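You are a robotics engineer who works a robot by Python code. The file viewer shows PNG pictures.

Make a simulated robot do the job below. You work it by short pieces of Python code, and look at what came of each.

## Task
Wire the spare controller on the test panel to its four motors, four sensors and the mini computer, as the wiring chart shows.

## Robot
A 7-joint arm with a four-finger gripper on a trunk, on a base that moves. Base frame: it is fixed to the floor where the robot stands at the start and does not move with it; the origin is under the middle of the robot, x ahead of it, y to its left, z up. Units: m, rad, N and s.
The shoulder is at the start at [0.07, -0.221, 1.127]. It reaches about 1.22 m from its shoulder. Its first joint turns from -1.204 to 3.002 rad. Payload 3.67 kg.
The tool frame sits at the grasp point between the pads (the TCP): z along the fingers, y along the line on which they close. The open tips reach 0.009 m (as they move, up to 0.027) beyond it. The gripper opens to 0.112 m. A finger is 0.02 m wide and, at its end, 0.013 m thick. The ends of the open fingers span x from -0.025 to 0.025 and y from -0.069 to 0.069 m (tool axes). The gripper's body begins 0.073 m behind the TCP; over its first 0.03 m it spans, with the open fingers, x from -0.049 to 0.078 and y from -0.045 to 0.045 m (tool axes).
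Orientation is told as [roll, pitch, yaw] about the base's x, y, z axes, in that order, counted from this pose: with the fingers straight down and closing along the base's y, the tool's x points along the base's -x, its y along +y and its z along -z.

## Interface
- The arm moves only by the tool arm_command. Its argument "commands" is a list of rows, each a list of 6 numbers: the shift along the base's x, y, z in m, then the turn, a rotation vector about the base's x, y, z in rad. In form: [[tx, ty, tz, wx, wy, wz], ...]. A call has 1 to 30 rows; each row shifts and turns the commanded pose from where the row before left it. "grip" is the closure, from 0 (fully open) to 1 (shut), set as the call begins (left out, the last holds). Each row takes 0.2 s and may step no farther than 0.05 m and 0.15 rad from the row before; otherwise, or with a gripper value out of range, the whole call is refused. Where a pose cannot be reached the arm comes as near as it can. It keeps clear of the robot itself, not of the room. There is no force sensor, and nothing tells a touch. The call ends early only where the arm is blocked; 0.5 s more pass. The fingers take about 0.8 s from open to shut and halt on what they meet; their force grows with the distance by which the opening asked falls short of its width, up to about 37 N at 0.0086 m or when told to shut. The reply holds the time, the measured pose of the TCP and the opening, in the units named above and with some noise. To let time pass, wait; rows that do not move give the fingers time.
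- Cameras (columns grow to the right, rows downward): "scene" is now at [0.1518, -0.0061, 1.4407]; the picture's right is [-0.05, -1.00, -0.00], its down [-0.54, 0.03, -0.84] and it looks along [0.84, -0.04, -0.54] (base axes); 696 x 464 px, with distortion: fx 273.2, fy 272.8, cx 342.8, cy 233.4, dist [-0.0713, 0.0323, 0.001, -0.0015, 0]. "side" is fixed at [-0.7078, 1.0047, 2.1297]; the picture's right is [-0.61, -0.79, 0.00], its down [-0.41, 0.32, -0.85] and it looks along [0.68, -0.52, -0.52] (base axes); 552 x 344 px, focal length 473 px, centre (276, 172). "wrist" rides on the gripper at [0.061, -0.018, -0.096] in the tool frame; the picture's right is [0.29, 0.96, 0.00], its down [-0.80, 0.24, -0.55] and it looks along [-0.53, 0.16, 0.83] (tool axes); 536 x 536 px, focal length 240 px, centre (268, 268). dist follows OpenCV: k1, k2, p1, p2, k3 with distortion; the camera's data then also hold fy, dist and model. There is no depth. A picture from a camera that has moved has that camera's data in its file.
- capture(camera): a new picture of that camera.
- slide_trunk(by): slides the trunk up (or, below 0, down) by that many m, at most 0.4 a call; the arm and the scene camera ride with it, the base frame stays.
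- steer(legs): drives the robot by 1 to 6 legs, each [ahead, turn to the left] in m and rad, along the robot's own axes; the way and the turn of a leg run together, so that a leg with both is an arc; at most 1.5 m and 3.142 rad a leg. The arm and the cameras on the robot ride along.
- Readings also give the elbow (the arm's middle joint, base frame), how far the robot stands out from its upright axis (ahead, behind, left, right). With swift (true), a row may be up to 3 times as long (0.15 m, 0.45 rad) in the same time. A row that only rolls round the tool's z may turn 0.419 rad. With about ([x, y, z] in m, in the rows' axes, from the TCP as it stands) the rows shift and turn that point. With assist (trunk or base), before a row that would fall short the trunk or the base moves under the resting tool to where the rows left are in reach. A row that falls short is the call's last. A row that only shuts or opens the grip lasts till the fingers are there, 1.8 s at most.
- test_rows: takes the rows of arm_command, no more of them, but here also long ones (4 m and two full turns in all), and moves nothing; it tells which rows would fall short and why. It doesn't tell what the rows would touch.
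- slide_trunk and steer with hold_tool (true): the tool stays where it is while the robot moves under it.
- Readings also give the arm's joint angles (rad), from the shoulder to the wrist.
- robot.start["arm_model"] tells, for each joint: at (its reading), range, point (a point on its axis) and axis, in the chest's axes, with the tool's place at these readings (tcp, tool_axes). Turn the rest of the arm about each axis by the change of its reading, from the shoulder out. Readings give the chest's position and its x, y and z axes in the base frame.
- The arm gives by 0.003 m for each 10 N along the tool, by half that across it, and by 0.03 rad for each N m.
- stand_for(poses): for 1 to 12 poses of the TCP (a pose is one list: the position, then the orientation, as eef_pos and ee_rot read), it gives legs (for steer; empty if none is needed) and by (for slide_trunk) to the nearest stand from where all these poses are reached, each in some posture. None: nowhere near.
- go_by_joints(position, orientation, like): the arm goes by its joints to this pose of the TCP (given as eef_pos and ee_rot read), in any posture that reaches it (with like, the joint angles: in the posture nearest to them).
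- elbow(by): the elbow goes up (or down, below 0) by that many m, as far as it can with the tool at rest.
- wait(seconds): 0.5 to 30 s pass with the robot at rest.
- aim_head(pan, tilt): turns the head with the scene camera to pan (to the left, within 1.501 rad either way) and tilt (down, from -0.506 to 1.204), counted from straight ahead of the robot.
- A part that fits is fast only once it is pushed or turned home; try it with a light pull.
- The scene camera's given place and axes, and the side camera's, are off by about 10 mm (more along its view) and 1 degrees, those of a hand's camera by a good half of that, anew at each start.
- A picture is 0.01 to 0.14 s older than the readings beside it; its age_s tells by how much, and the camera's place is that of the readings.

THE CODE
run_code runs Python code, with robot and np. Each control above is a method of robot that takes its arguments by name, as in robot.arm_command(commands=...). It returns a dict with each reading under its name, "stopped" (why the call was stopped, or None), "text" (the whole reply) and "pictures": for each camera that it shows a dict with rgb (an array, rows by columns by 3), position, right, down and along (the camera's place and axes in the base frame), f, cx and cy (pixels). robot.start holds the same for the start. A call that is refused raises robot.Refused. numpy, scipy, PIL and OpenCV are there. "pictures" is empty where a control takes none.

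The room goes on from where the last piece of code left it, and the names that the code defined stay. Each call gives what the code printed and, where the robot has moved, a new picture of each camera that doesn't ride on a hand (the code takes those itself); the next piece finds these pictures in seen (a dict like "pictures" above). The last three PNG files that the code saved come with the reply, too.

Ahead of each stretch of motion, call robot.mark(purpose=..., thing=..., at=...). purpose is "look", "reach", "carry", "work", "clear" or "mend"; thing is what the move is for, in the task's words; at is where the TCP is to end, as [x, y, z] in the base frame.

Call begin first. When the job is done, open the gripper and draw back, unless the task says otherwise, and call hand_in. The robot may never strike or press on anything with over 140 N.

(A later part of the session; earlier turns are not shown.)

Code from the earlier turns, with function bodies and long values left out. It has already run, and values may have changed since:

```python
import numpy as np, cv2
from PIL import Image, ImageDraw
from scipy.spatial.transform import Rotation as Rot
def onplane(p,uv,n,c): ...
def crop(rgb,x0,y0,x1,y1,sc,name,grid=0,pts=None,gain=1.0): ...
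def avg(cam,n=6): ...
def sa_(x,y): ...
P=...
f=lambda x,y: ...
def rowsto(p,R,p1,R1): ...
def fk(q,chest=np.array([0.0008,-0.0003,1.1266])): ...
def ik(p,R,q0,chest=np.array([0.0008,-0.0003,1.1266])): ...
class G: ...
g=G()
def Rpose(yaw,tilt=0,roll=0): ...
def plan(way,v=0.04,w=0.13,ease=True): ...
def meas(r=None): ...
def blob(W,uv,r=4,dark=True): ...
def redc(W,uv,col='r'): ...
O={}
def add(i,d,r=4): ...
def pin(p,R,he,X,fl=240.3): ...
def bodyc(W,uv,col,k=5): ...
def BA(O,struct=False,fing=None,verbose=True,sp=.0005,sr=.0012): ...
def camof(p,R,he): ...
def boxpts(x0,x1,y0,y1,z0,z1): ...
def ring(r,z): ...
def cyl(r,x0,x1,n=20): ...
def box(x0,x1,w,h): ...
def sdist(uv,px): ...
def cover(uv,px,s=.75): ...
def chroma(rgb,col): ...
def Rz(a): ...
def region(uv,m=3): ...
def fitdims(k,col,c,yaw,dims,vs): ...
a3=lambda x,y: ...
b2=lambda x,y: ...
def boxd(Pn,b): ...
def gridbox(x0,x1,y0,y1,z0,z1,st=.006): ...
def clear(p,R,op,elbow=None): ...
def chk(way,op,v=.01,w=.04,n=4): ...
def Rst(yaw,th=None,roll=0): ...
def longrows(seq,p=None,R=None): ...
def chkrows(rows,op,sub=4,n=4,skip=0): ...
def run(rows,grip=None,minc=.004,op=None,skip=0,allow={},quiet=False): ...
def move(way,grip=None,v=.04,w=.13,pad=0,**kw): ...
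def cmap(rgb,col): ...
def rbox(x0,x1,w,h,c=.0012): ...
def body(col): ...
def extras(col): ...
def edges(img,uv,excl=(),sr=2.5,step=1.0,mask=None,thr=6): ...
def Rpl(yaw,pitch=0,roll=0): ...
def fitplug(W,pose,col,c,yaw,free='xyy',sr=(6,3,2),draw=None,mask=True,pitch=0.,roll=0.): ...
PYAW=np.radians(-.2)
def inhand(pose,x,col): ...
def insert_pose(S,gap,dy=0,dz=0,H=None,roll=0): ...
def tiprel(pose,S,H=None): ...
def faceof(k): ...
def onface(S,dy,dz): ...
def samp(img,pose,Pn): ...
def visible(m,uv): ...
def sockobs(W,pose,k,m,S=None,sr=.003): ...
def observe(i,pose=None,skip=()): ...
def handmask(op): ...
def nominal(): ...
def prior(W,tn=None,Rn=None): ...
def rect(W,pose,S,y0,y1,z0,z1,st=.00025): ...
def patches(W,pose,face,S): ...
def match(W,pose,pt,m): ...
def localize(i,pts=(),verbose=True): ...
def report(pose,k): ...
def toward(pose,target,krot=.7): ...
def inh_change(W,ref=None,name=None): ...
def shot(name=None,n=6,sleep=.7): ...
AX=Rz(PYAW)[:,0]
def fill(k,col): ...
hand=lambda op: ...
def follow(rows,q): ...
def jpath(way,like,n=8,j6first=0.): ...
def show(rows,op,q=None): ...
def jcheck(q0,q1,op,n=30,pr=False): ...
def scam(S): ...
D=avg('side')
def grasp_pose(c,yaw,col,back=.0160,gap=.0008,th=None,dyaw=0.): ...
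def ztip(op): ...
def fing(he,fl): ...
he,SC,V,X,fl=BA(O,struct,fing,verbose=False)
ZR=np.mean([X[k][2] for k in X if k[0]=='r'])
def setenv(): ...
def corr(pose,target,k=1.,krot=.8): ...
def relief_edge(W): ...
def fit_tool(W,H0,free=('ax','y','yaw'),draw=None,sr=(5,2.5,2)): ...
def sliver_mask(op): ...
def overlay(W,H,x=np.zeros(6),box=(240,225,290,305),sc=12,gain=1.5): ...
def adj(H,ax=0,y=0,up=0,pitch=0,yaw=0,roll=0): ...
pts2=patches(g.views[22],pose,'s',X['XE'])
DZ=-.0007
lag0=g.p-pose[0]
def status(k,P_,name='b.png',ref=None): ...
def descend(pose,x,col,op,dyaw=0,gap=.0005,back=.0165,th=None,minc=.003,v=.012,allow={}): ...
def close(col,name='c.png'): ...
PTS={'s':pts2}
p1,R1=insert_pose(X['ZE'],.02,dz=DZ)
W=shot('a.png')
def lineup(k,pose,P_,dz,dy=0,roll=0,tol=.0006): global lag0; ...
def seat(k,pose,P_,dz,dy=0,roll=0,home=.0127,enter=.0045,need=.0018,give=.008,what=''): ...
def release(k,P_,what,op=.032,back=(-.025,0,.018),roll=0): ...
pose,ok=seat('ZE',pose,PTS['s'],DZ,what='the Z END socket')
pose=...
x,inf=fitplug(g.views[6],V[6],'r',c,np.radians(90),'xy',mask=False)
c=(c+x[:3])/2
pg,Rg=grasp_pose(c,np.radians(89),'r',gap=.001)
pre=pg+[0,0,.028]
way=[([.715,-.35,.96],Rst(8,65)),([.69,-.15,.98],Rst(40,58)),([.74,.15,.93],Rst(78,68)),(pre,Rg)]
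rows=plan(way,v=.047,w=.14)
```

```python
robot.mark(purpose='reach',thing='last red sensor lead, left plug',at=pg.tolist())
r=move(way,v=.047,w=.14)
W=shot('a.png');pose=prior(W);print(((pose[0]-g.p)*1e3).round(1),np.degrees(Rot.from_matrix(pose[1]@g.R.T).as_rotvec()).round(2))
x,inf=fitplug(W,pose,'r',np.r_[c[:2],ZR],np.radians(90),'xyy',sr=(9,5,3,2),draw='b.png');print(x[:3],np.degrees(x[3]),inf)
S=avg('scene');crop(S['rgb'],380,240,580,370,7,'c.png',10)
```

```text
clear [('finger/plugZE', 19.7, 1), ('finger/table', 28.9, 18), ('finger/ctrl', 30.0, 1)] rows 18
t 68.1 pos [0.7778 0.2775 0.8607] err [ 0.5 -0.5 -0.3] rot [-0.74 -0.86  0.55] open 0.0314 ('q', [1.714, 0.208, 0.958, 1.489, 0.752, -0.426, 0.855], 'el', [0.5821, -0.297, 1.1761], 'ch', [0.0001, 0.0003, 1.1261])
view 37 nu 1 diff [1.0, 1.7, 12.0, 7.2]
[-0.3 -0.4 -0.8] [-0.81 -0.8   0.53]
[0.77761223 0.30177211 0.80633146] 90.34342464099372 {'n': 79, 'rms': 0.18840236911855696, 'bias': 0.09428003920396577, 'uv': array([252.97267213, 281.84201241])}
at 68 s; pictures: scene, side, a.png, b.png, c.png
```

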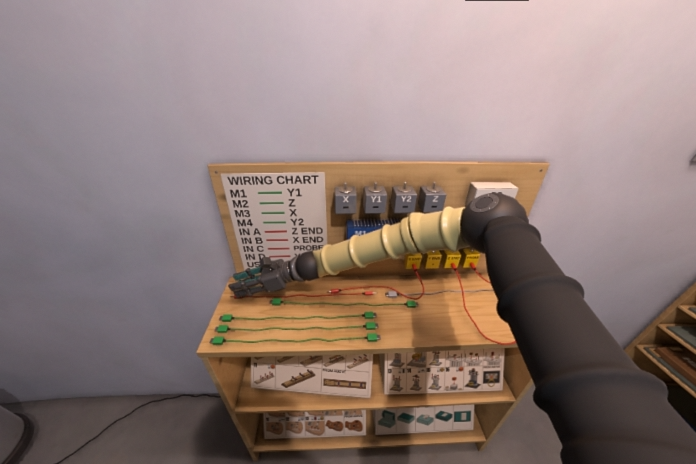

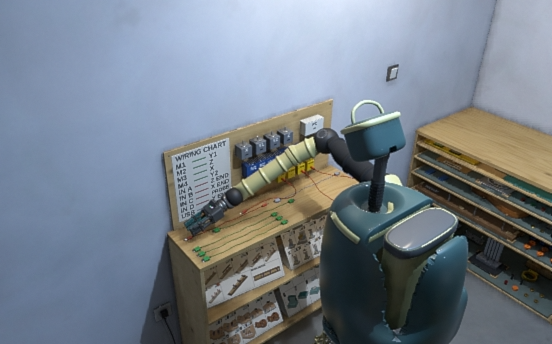

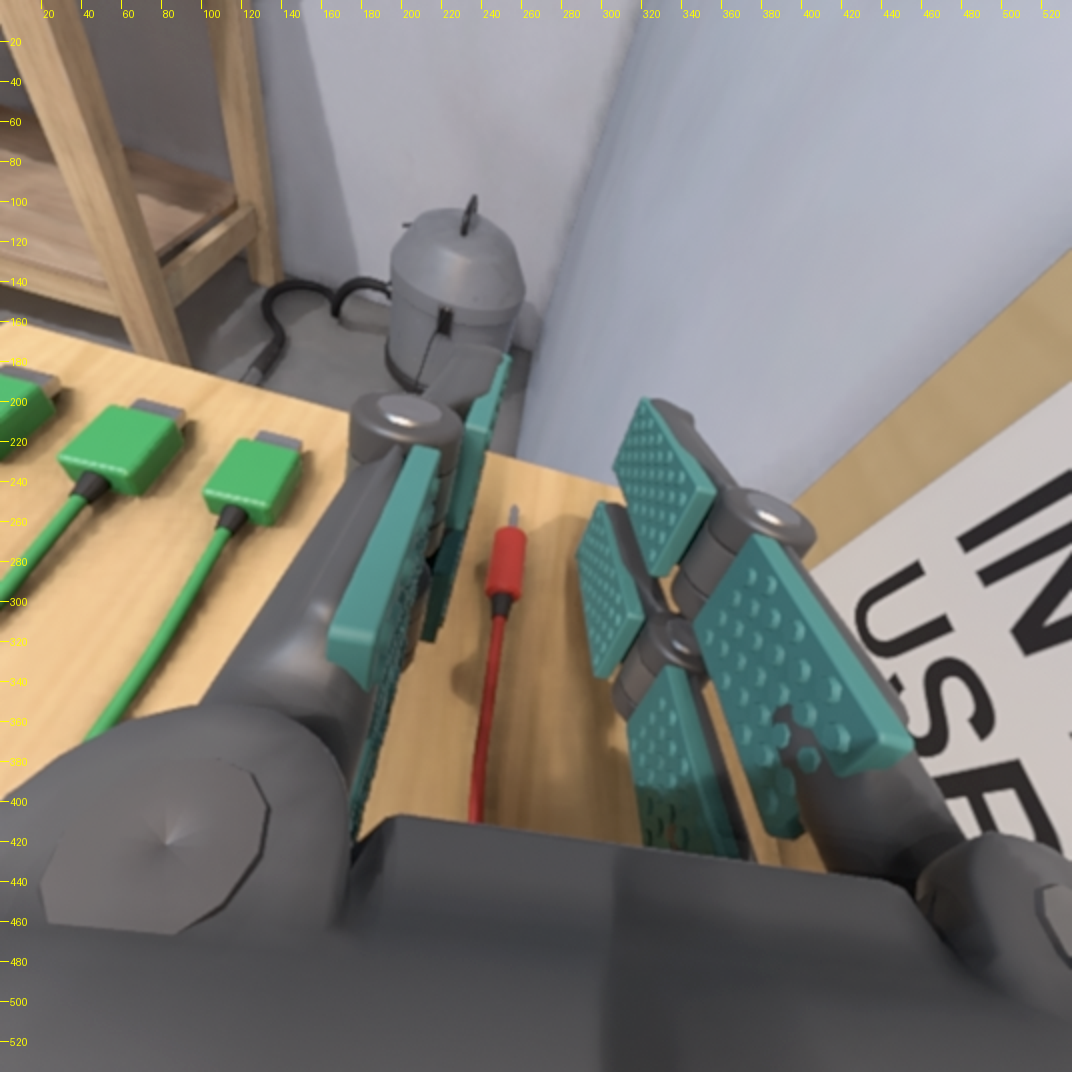

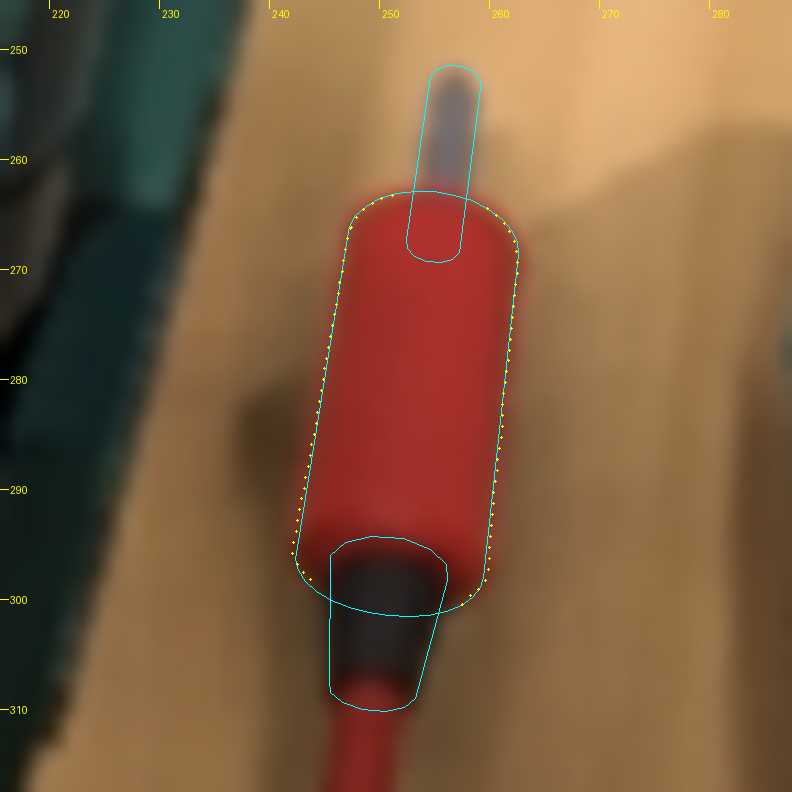

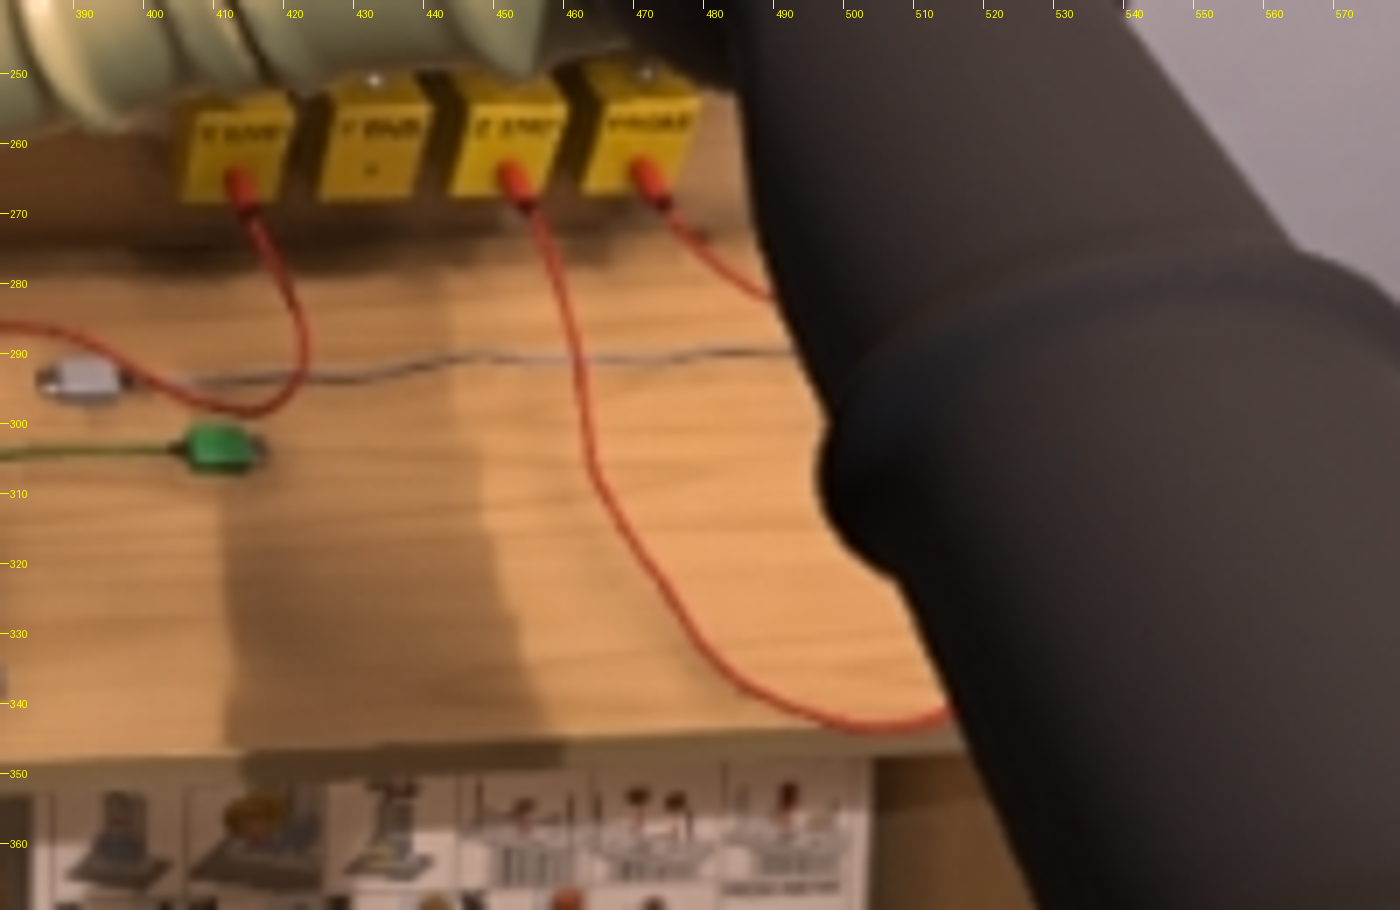

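```python
pose,xg,d,dy=descend(pose,x,'r',.026,gap=.0003)
if abs(d[1])<.002 and .0035<d[0]<.006 and .0046<d[2]<.0067 and abs(dy)<2: close('r')
c28=camof(*prior(g.views[28]),he)
for q in[(390,186),(401,204)]: print(onplane(c28,q,[0,0,1],ZR))
x1,inf=fitplug(g.views[28],prior(g.views[28]),'r',np.r_[.79,0,ZR],np.radians(102),'xyy',sr=(9,5,3,2),draw='a.png');print(x1[:3],np.degrees(x1[3]))
```

```text
clear [('finger/table', 1.0, 4), ('box/table', 9.6, 4), ('knuckle/table', 11.7, 4)] rows 4
t 69.2 pos [0.7771 0.28   0.8346] err [-0.8 -0.2  1.4] rot [-0.63 -0.66  0.91] open 0.0257 ('q', [1.669, 0.192, 0.951, 1.445, 0.744, -0.468, 0.846], 'el', [0.5853, -0.294, 1.154], 'ch', [-0.0001, 0.0002, 1.1262])
view 38 nu 1 diff [7.4, 2.9, 6.5, 1.4]
pose-target [-0.5  0.5  1.5] [0.04 0.06 0.09]
centre from apex (along, side, up) mm [4.42 0.02 3.95] dyaw -0.5 free z 1.44 n 80 rms 0.27
[0.78860811 0.02067157 0.80633146]
[ 0.79460368 -0.01558548  0.80633146]
[ 0.79299837 -0.00183762  0.80633146] 97.36183620541783
at 69 s; pictures: scene, side, b.png, a.png
```

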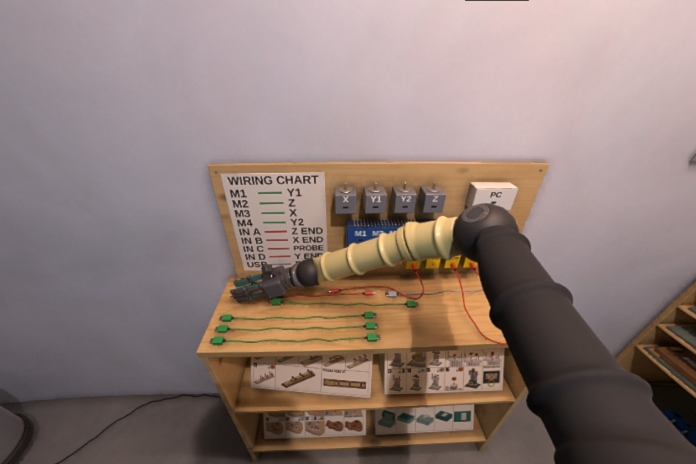

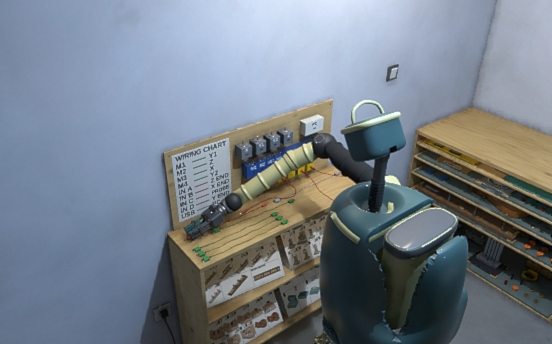

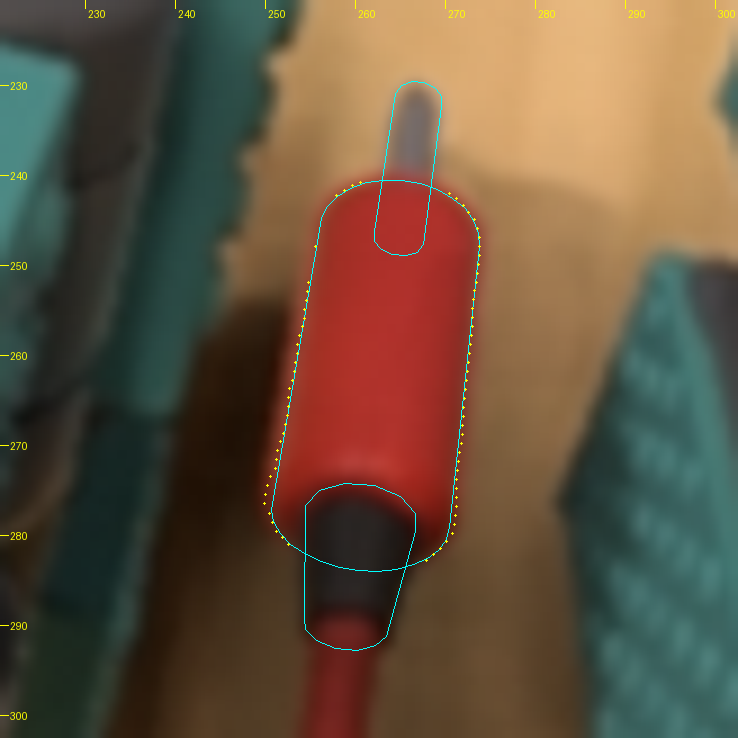

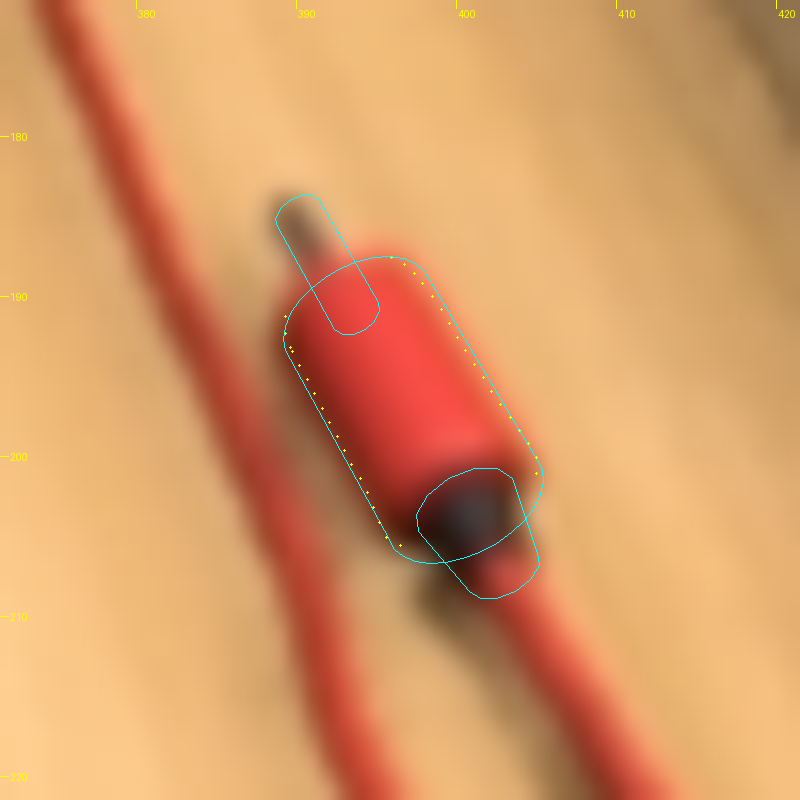

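```python
def nudge(dp=(0,0,0),dth=0,dyaw=0,op=None):
    A=np.array([-.025,0,.026]);a=g.p+g.R@A
    R=Rot.from_euler('z',dyaw,degrees=True).as_matrix()@g.R@Rot.from_euler('y',dth,degrees=True).as_matrix()
    return a+np.array(dp)-R@A,R
def relook(x,col):
    W=shot();pose=prior(W)
    xg,inf=fitplug(W,pose,col,x[:3],x[3],'xyy',draw='b.png');xf,inf2=fitplug(W,pose,col,xg[:3],xg[3],'xyzy')
    A=pose[0]+pose[1]@[-.025,0,.026];d=Rz(xg[3]).T@(xg[:3]-A);yw=np.arctan2(pose[1][1,2],pose[1][0,2])
    print('centre from apex (along, side, up) mm',(d*1e3).round(2),'dyaw',np.degrees(xg[3]-yw).round(1),'free z',round((xf[2]-xg[2])*1e3,2),'n',inf['n'],'rms',round(inf['rms'],2),'tilt',np.degrees(np.arccos(-pose[1][2,2])).round(1))
    g.pre=(len(g.views)-1,pose,xg);return pose,xg,d,np.degrees(xg[3]-yw)
t=nudge((0,-.0006,-.0008),dth=-1.2);print(np.degrees(np.arccos(-g.R[2,2])),np.degrees(np.arccos(-t[1][2,2])))
assert t[1][2,2]<g.R[2,2]
r=move([t],allow={('finger','table'):-.002})
pose,xg,d,dy=relook(xg,'r')
if abs(d[1])<.002 and .0035<d[0]<.0065 and .0044<d[2]<.0067 and abs(dy)<2: close('r')
```

```text
73.63164317277253 72.4317290836246
clear [('finger/table', 0.2, 1), ('box/table', 10.0, 1), ('knuckle/table', 11.7, 1)] rows 1
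t 69.7 pos [0.7771 0.2782 0.8329] err [-0.8 -2.1  0.2] rot [-0.58 -0.6   0.73] open 0.0257 ('q', [1.684, 0.183, 0.935, 1.447, 0.74, -0.463, 0.864], 'el', [0.585, -0.2886, 1.1612], 'ch', [0.0, 0.0005, 1.126])
view 39 nu 1 diff [1.0, 8.8, 2.4, 21.8]
centre from apex (along, side, up) mm [ 4.93 -0.03  6.01] dyaw -0.4 free z 1.18 n 83 rms 0.19 tilt 71.8
t 70.5 pos [0.7774 0.2778 0.8326] err [-0.5 -2.5 -0.1] rot [-0.47 -0.57  0.73] open 0.0123 
view 40 nu 1 diff [18.2, 15.4, 16.2, 9.2]
dz of second reading -0.24 H vs ref [-0.13  0.    0.68]
at 71 s; pictures: scene, side, b.png, c.png
```

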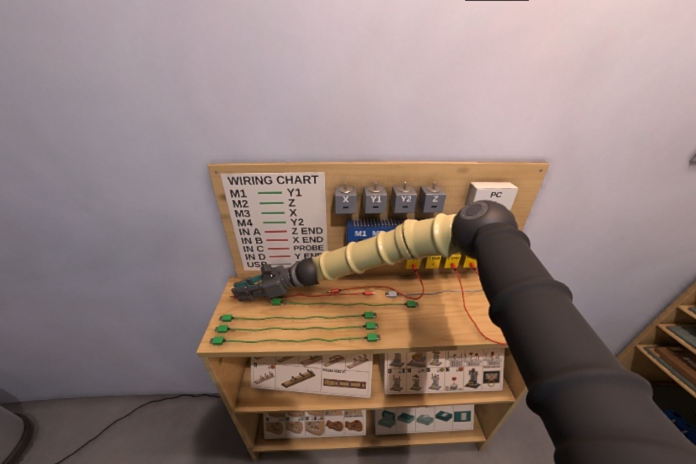

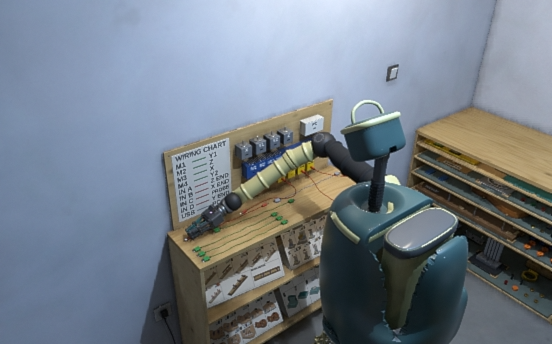

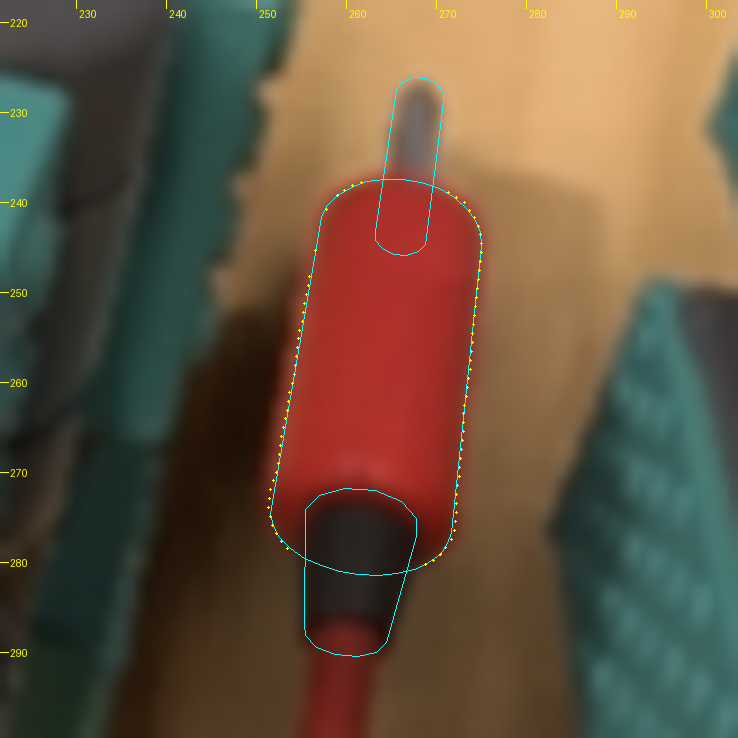

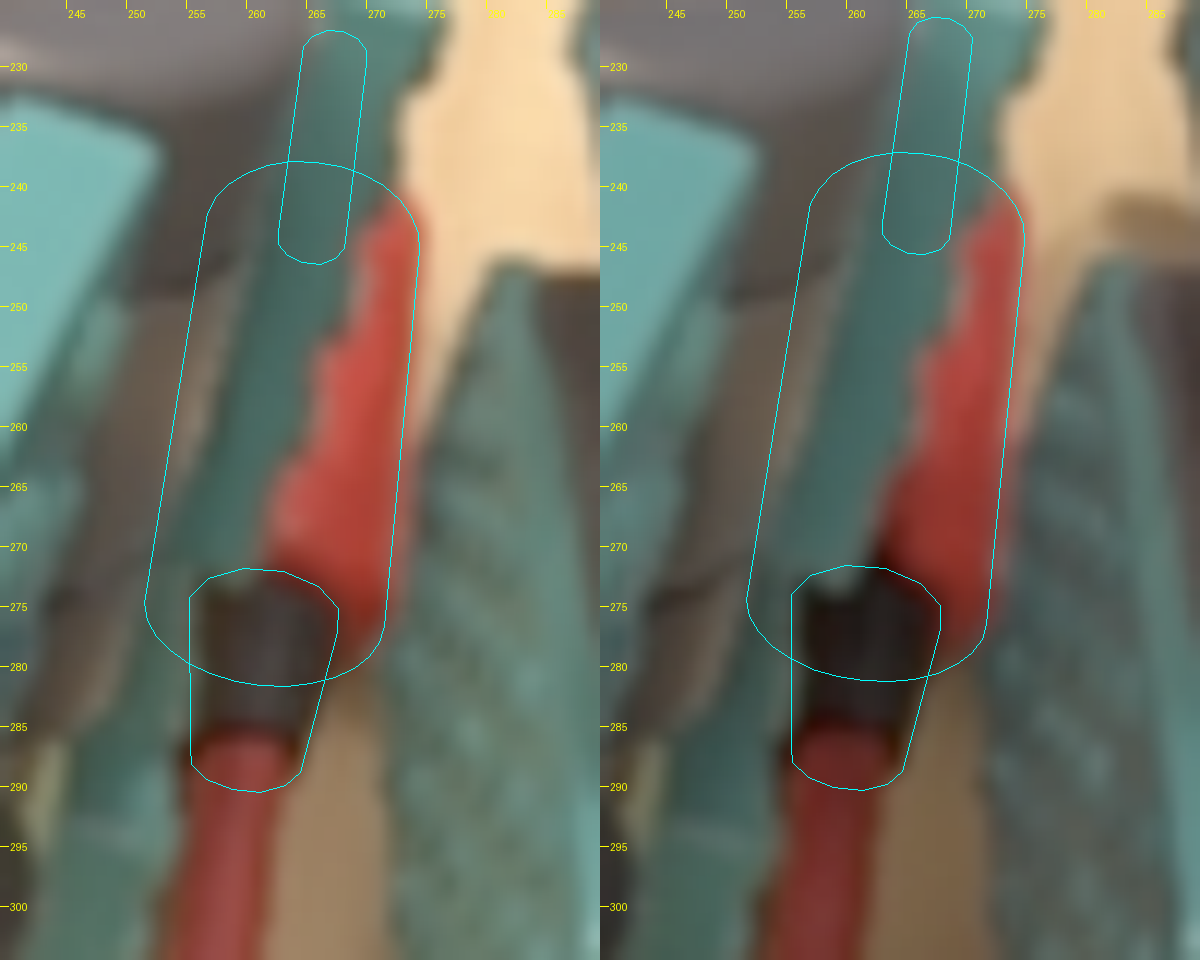

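```python
way=[([.778,.275,.89],Rst(90,72)),([.77,.205,1.04],Rst(90,75)),([.755,.07,1.17],Rst(88,78)),([.735,-.02,1.25],Rst(85,78)),([.67,-.085,1.275],Rst(80,76))]
robot.mark(purpose='carry',thing='red lead plug to the Y END socket',at=insert_pose(X['YE'],-.013)[0].tolist())
r=move(way,v=.036,allow={('finger','table'):-.002})
W=shot('a.png',sleep=2)
S=avg('scene');crop(S['rgb'],300,100,560,360,5,'c.png',10)
D=avg('side');crop(D['rgb'],220,70,380,240,7,'b.png',10)
```

```text
clear [('wrist/mot', -8.2, 7), ('forearm/mot', -7.5, 7), ('palm/mot', 3.8, 10)] rows 19
Traceback (most recent call last):
  File "code62", line 4, in <module>
    r=move(way,v=.036,allow={('finger','table'):-.002})
  File "code18", line 34, in move
    return run(rows,grip,**kw)
  File "code18", line 19, in run
    if v[0]<allow.get(k,minc): raise RuntimeError(f'too near {k} {v}')
                               ^^^^^^^^^^^^^^^^^^^^^^^^^^^^^^^^^^^^^^^
RuntimeError: too near ('wrist', 'mot') (-0.008180845309498808, 7)
at 71 s; pictures: none, as the robot has not moved
```

```python
way=[([.773,.275,.89],Rst(85,72)),([.748,.205,1.04],Rst(72,75)),([.73,.07,1.17],Rst(65,78)),([.715,-.03,1.25],Rst(62,78)),([.68,-.10,1.275],Rst(60,76))]
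r=move(way,v=.036,minc=.02,allow={('finger','table'):-.002,('box','table'):.005,('knuckle','table'):.005})
W=shot('a.png',sleep=2)
S=avg('scene');crop(S['rgb'],300,100,560,360,5,'c.png',10)
D=avg('side');crop(D['rgb'],220,70,380,240,7,'b.png',10)
```

```text
clear [('finger/table', 5.7, 1), ('box/table', 16.6, 1), ('knuckle/table', 17.3, 1)] rows 19
t 75.2 pos [ 0.6791 -0.1002  1.2741] err [-0.9 -0.2 -0.9] rot [-0.76 -0.26  0.67] open 0.0123 ('q', [2.817, 0.796, 0.466, 2.135, 0.911, -0.3, 1.211], 'el', [0.2202, -0.5792, 1.4719], 'ch', [0.001, -0.0016, 1.1279])
view 41 nu 2 diff [3.7, 5.4, 4.6, 0.9]
at 79 s; pictures: scene, side, a.png, c.png, b.png
```

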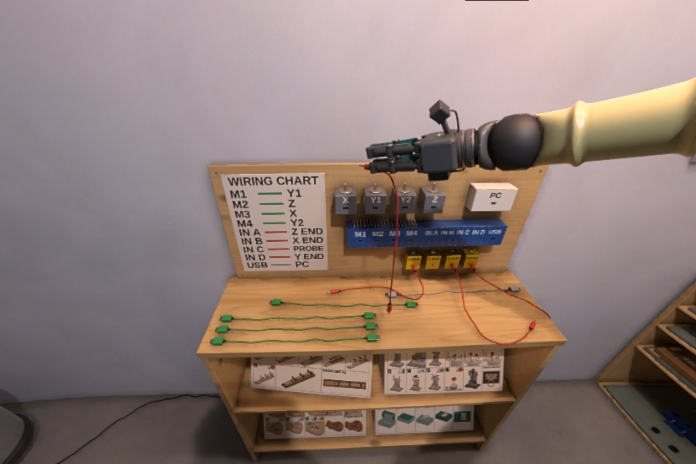

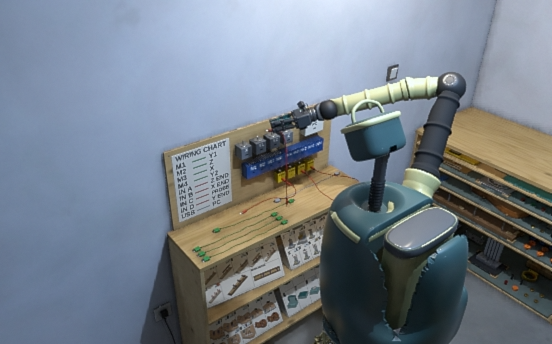

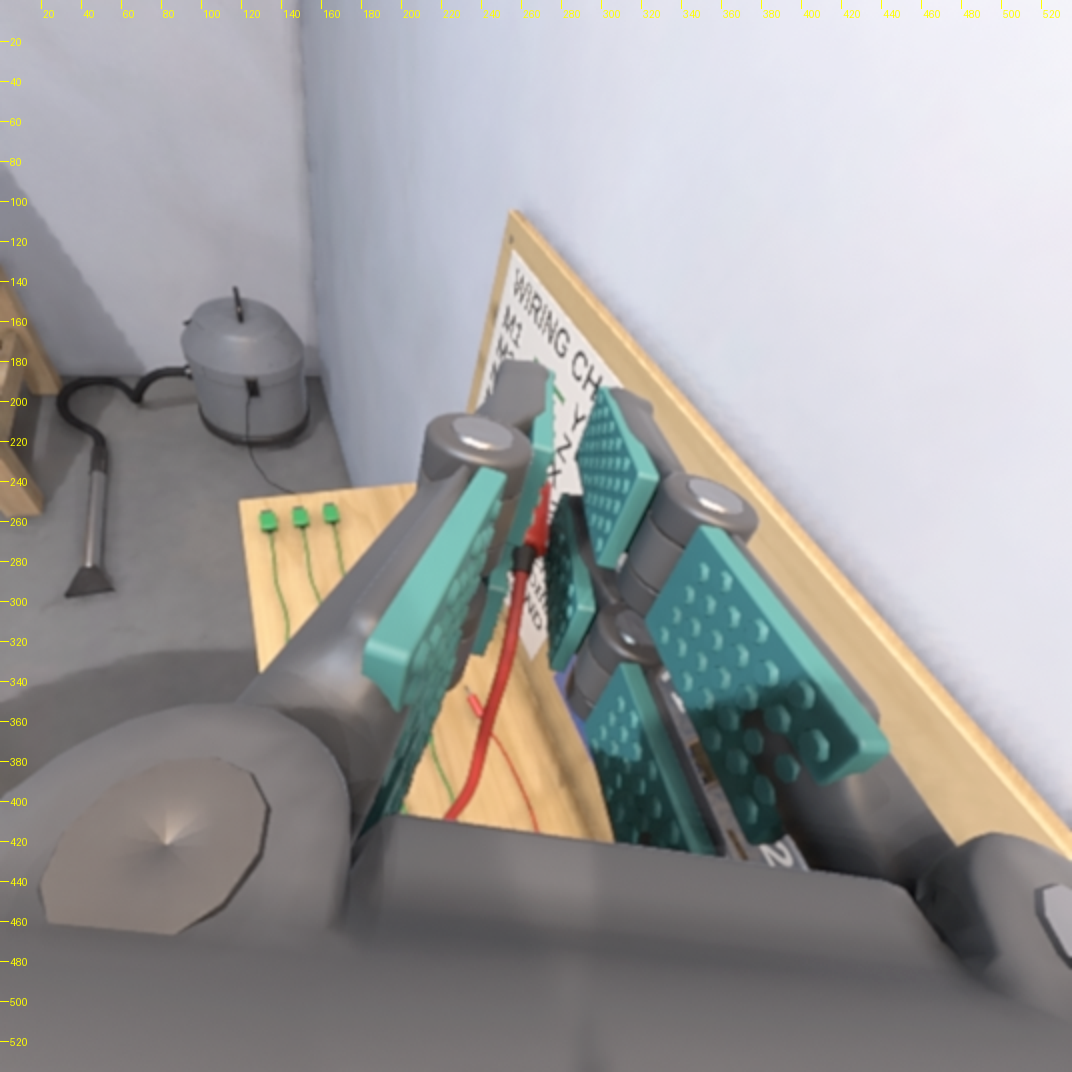

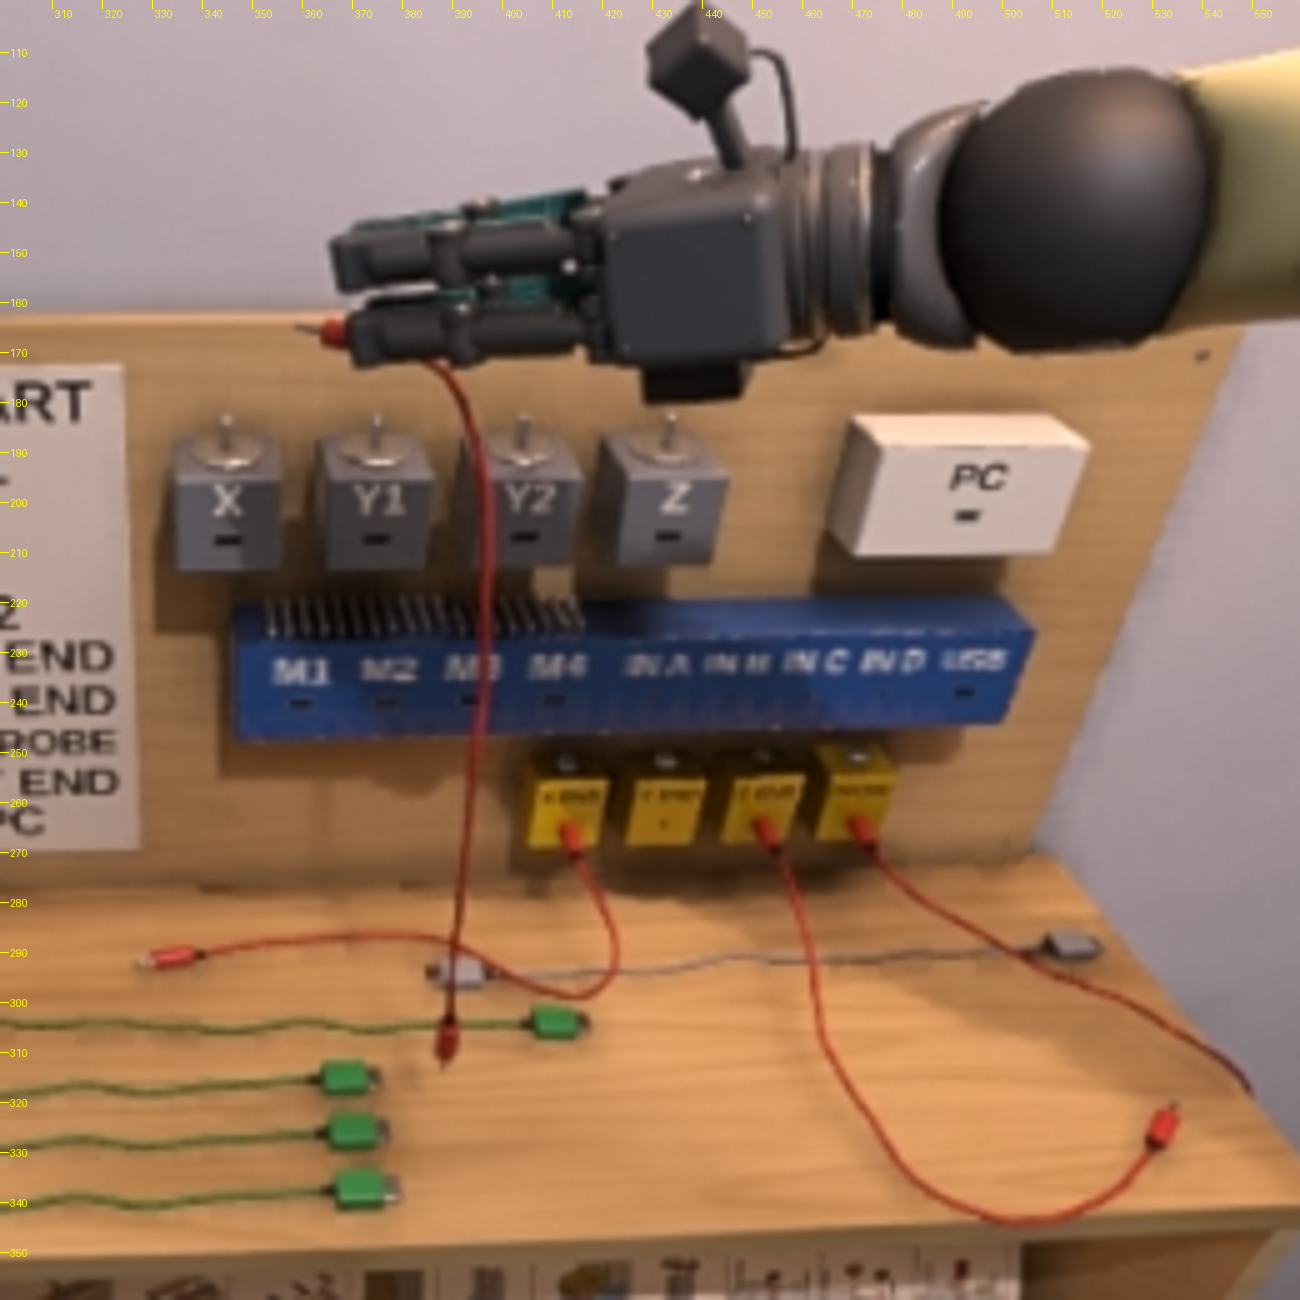

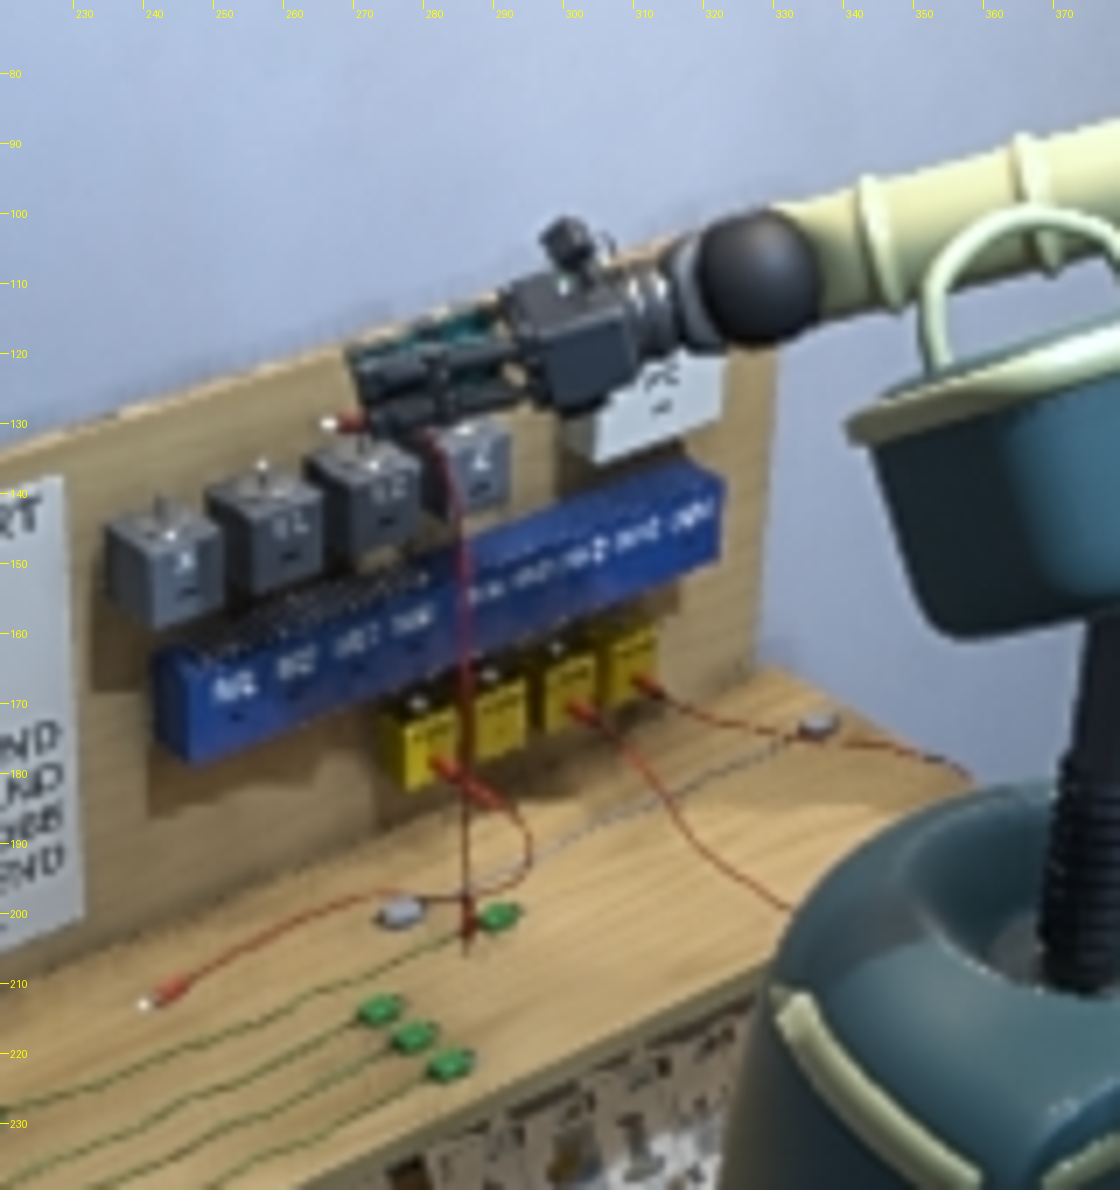

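```python
cs=scam(S);pk=onplane(cs,(388.3,308),[1,0,0],.66);print(pk)
p1,R1=insert_pose(X['YE'],.02,dz=DZ)
way=[([.68,-.125,1.228],Rst(58,76)),([.675,-.20,1.19],Rst(52,75)),([.675,-.29,1.11],Rst(40,74)),([.69,-.35,1.00],Rst(20)),([.72,-.33,.925],Rst(4)),(p1,R1)]
r=move(way,v=.032)
W=shot('a.png');pose=localize(len(g.views)-1,PTS['s']);report(pose,'YE')
Image.fromarray(np.hstack([overlay(g.ref,g.H),overlay(W,g.H)])).save('b.png')
S=avg('scene');crop(S['rgb'],320,240,570,370,6,'c.png',10)
```

```text
[ 0.66       -0.14641078  0.86927873]
clear [('finger/sYE', 36.1, 18), ('finger/plugXE', 40.7, 18), ('finger/plugZE', 41.0, 18)] rows 18
t 83.5 pos [ 0.7604 -0.3183  0.9009] err [-1.1 -0.1 -1.1] rot [-0.64  0.77  0.68] open 0.0123 ('q', [2.101, 1.011, 0.555, 2.215, -0.084, 0.997, 2.072], 'el', [0.339, -0.6532, 1.2475], 'ch', [0.0009, -0.0018, 1.1278])
view 42 nu 1 diff [11.4, 1.5, 3.2, 4.7]
loc [] 12 patches; shift [-0.61  0.29 -0.19] [-0.07  0.    0.01] rms px 0.04
tip vs YE mm [-23.07   0.4   -2.48] deg [-0.66  0.73  0.68]
at 84 s; pictures: scene, side, a.png, b.png, c.png
```

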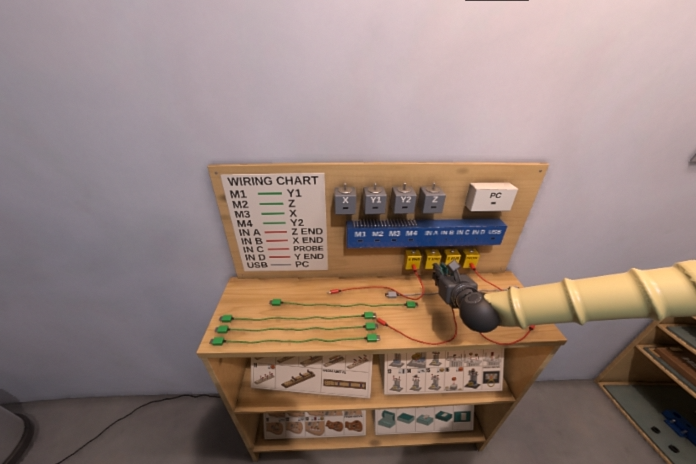

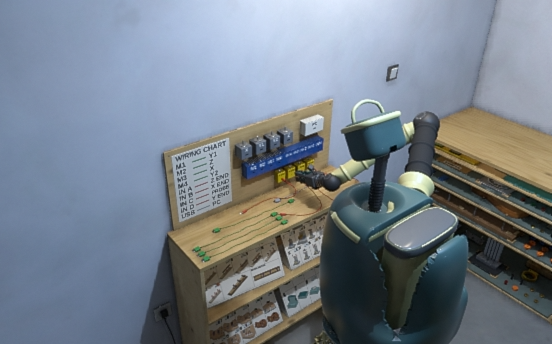

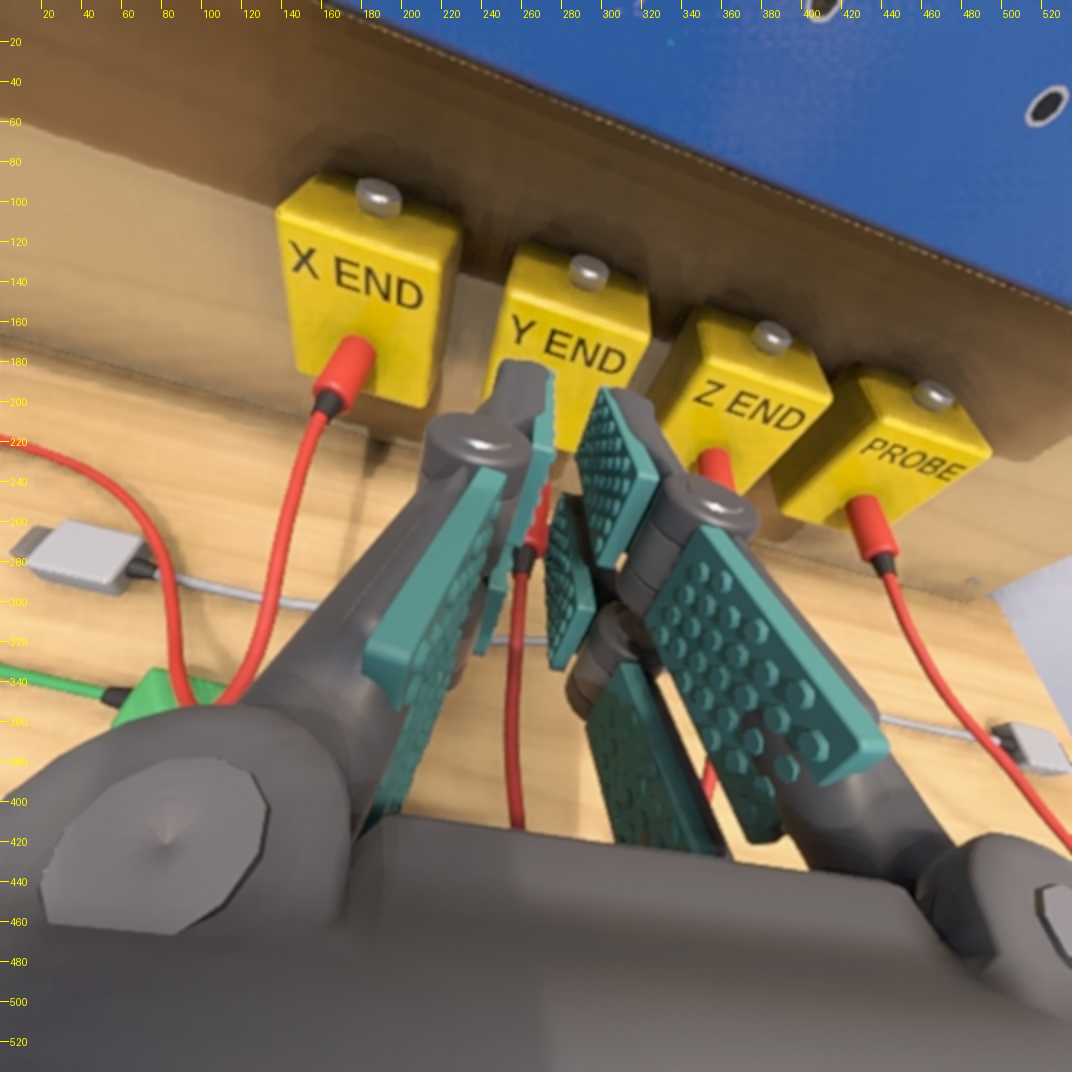

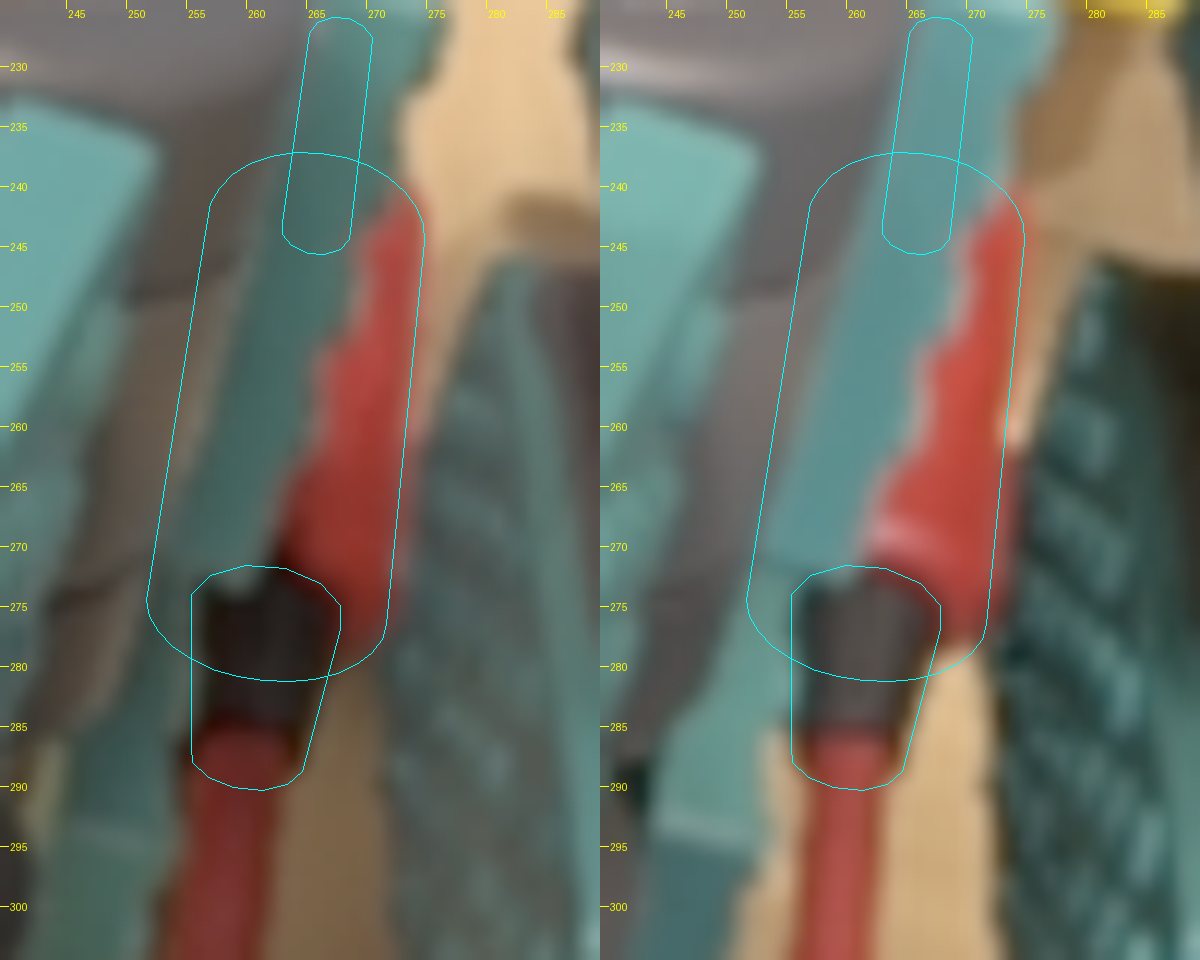

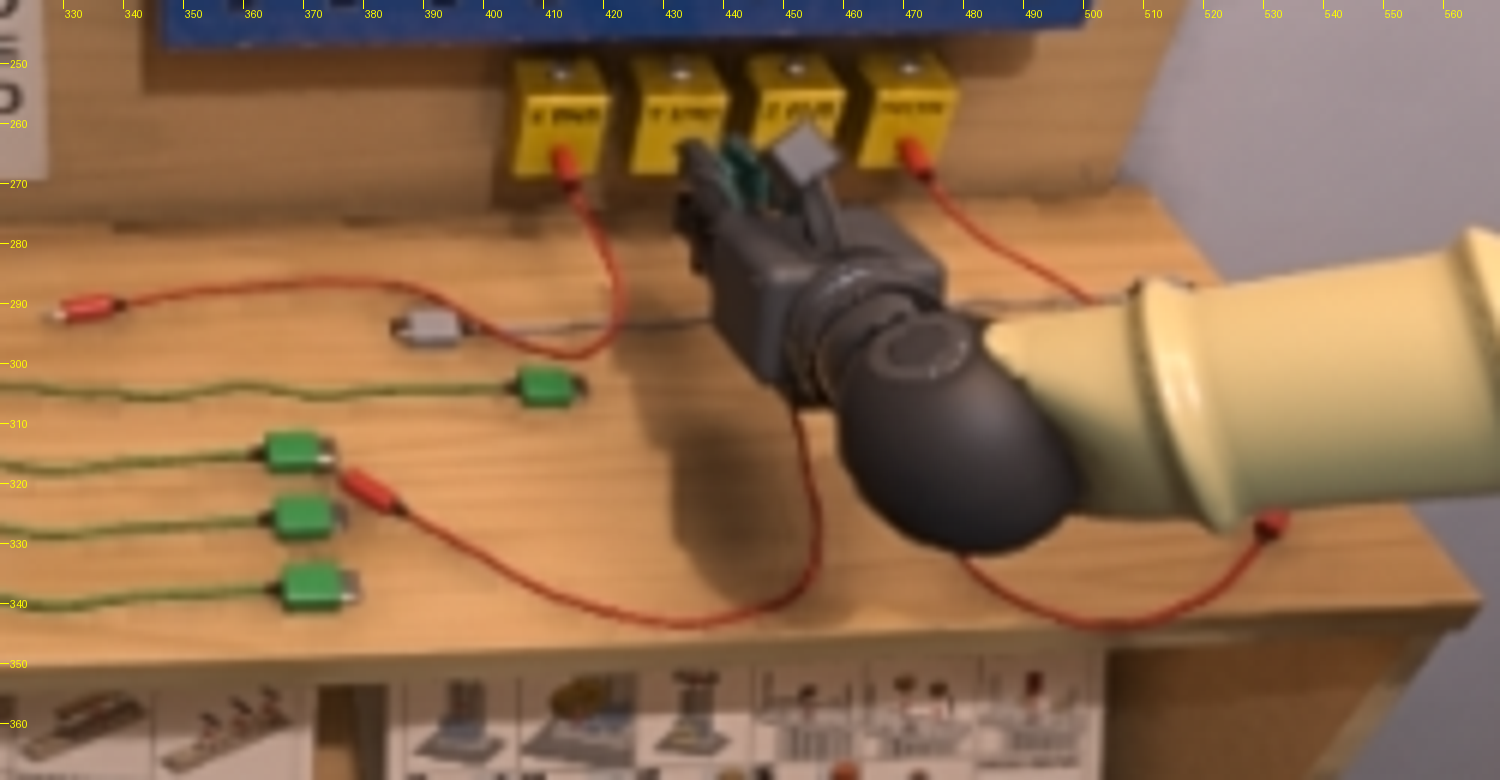

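```python
pose=lineup('YE',pose,PTS['s'],DZ); pose,ok=seat('YE',pose,PTS['s'],DZ,what='the Y END socket')
print(ok)
if ok: pose=release('YE',PTS['s'],'Y END')
```

```text
t 84.7 pos [ 0.7805 -0.3202  0.9023] err [-0.8 -1.7 -1.1] rot [-0.59  0.84  0.56] open 0.0123 
view 43 nu 1 diff [7.2, 11.5, 6.4, 7.9]
loc [] 9 patches; shift [-0.5   0.29 -0.2 ] [-0.06  0.    0.02] rms px 0.05
tip vs YE mm [-2.58 -0.58 -0.71] deg [-0.16  0.3   0.14]
t 85.5 pos [ 0.785  -0.318   0.9045] err [-3.4 -0.   1.1] rot [-0.62  0.84  0.56] open 0.0123 
view 44 nu 1 diff [1.3, 8.5, 8.2, 8.3]
loc [] 8 patches; shift [-0.32 -0.49 -0.72] [-0.    0.    0.01] rms px 0.04
tip vs YE mm [ 3.01 -0.01  0.42] deg [-0.2   0.35  0.08]
give [ 1.5 -0.1 -1.2]
t 86.8 pos [ 0.7941 -0.3195  0.9034] err [-10.5  -1.5  -0. ] rot [-0.59  1.47  0.56] open 0.0123 
view 45 nu 1 diff [5.9, 2.6, 3.5, 1.1]
loc [] 7 patches; shift [0.1  0.87 0.5 ] [ 0.02 -0.   -0.04] rms px 0.06
tip vs YE mm [11.91  0.07  0.13] deg [-0.14  1.02  0.13]
give [ 8.5 -0.1 -1.4]
t 87.6 pos [ 0.7937 -0.3195  0.9029] err [ 0.1 -1.5 -0.5] rot [-0.64  0.73  0.68] open 0.0123 
view 46 nu 1 diff [9.1, 9.3, 7.8, 1.6]
loc [] 7 patches; shift [0.22 0.21 0.98] [-0.   -0.   -0.02] rms px 0.04
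tip vs YE mm [12.    0.12  0.23] deg [-0.19  0.2   0.14]
give [-2.2 -0.1 -0.9]
True
t 89.3 pos [ 0.7681 -0.3184  0.9212] err [-0.5 -0.4 -0.2] rot [-0.6   0.73  0.56] open 0.0319 
view 47 nu 1 diff [1.0, 1.8, 12.3, 1.7]
loc ['A', 'B', 'C'] 8 patches; shift [-0.73 -0.08 -0.52] [-0.09  0.17 -0.01] rms px 0.1
SEAT YE [-13.26   0.05   0.  ] 71 0.37
at 89 s; pictures: scene, side, b.png, a.png, c.png
```

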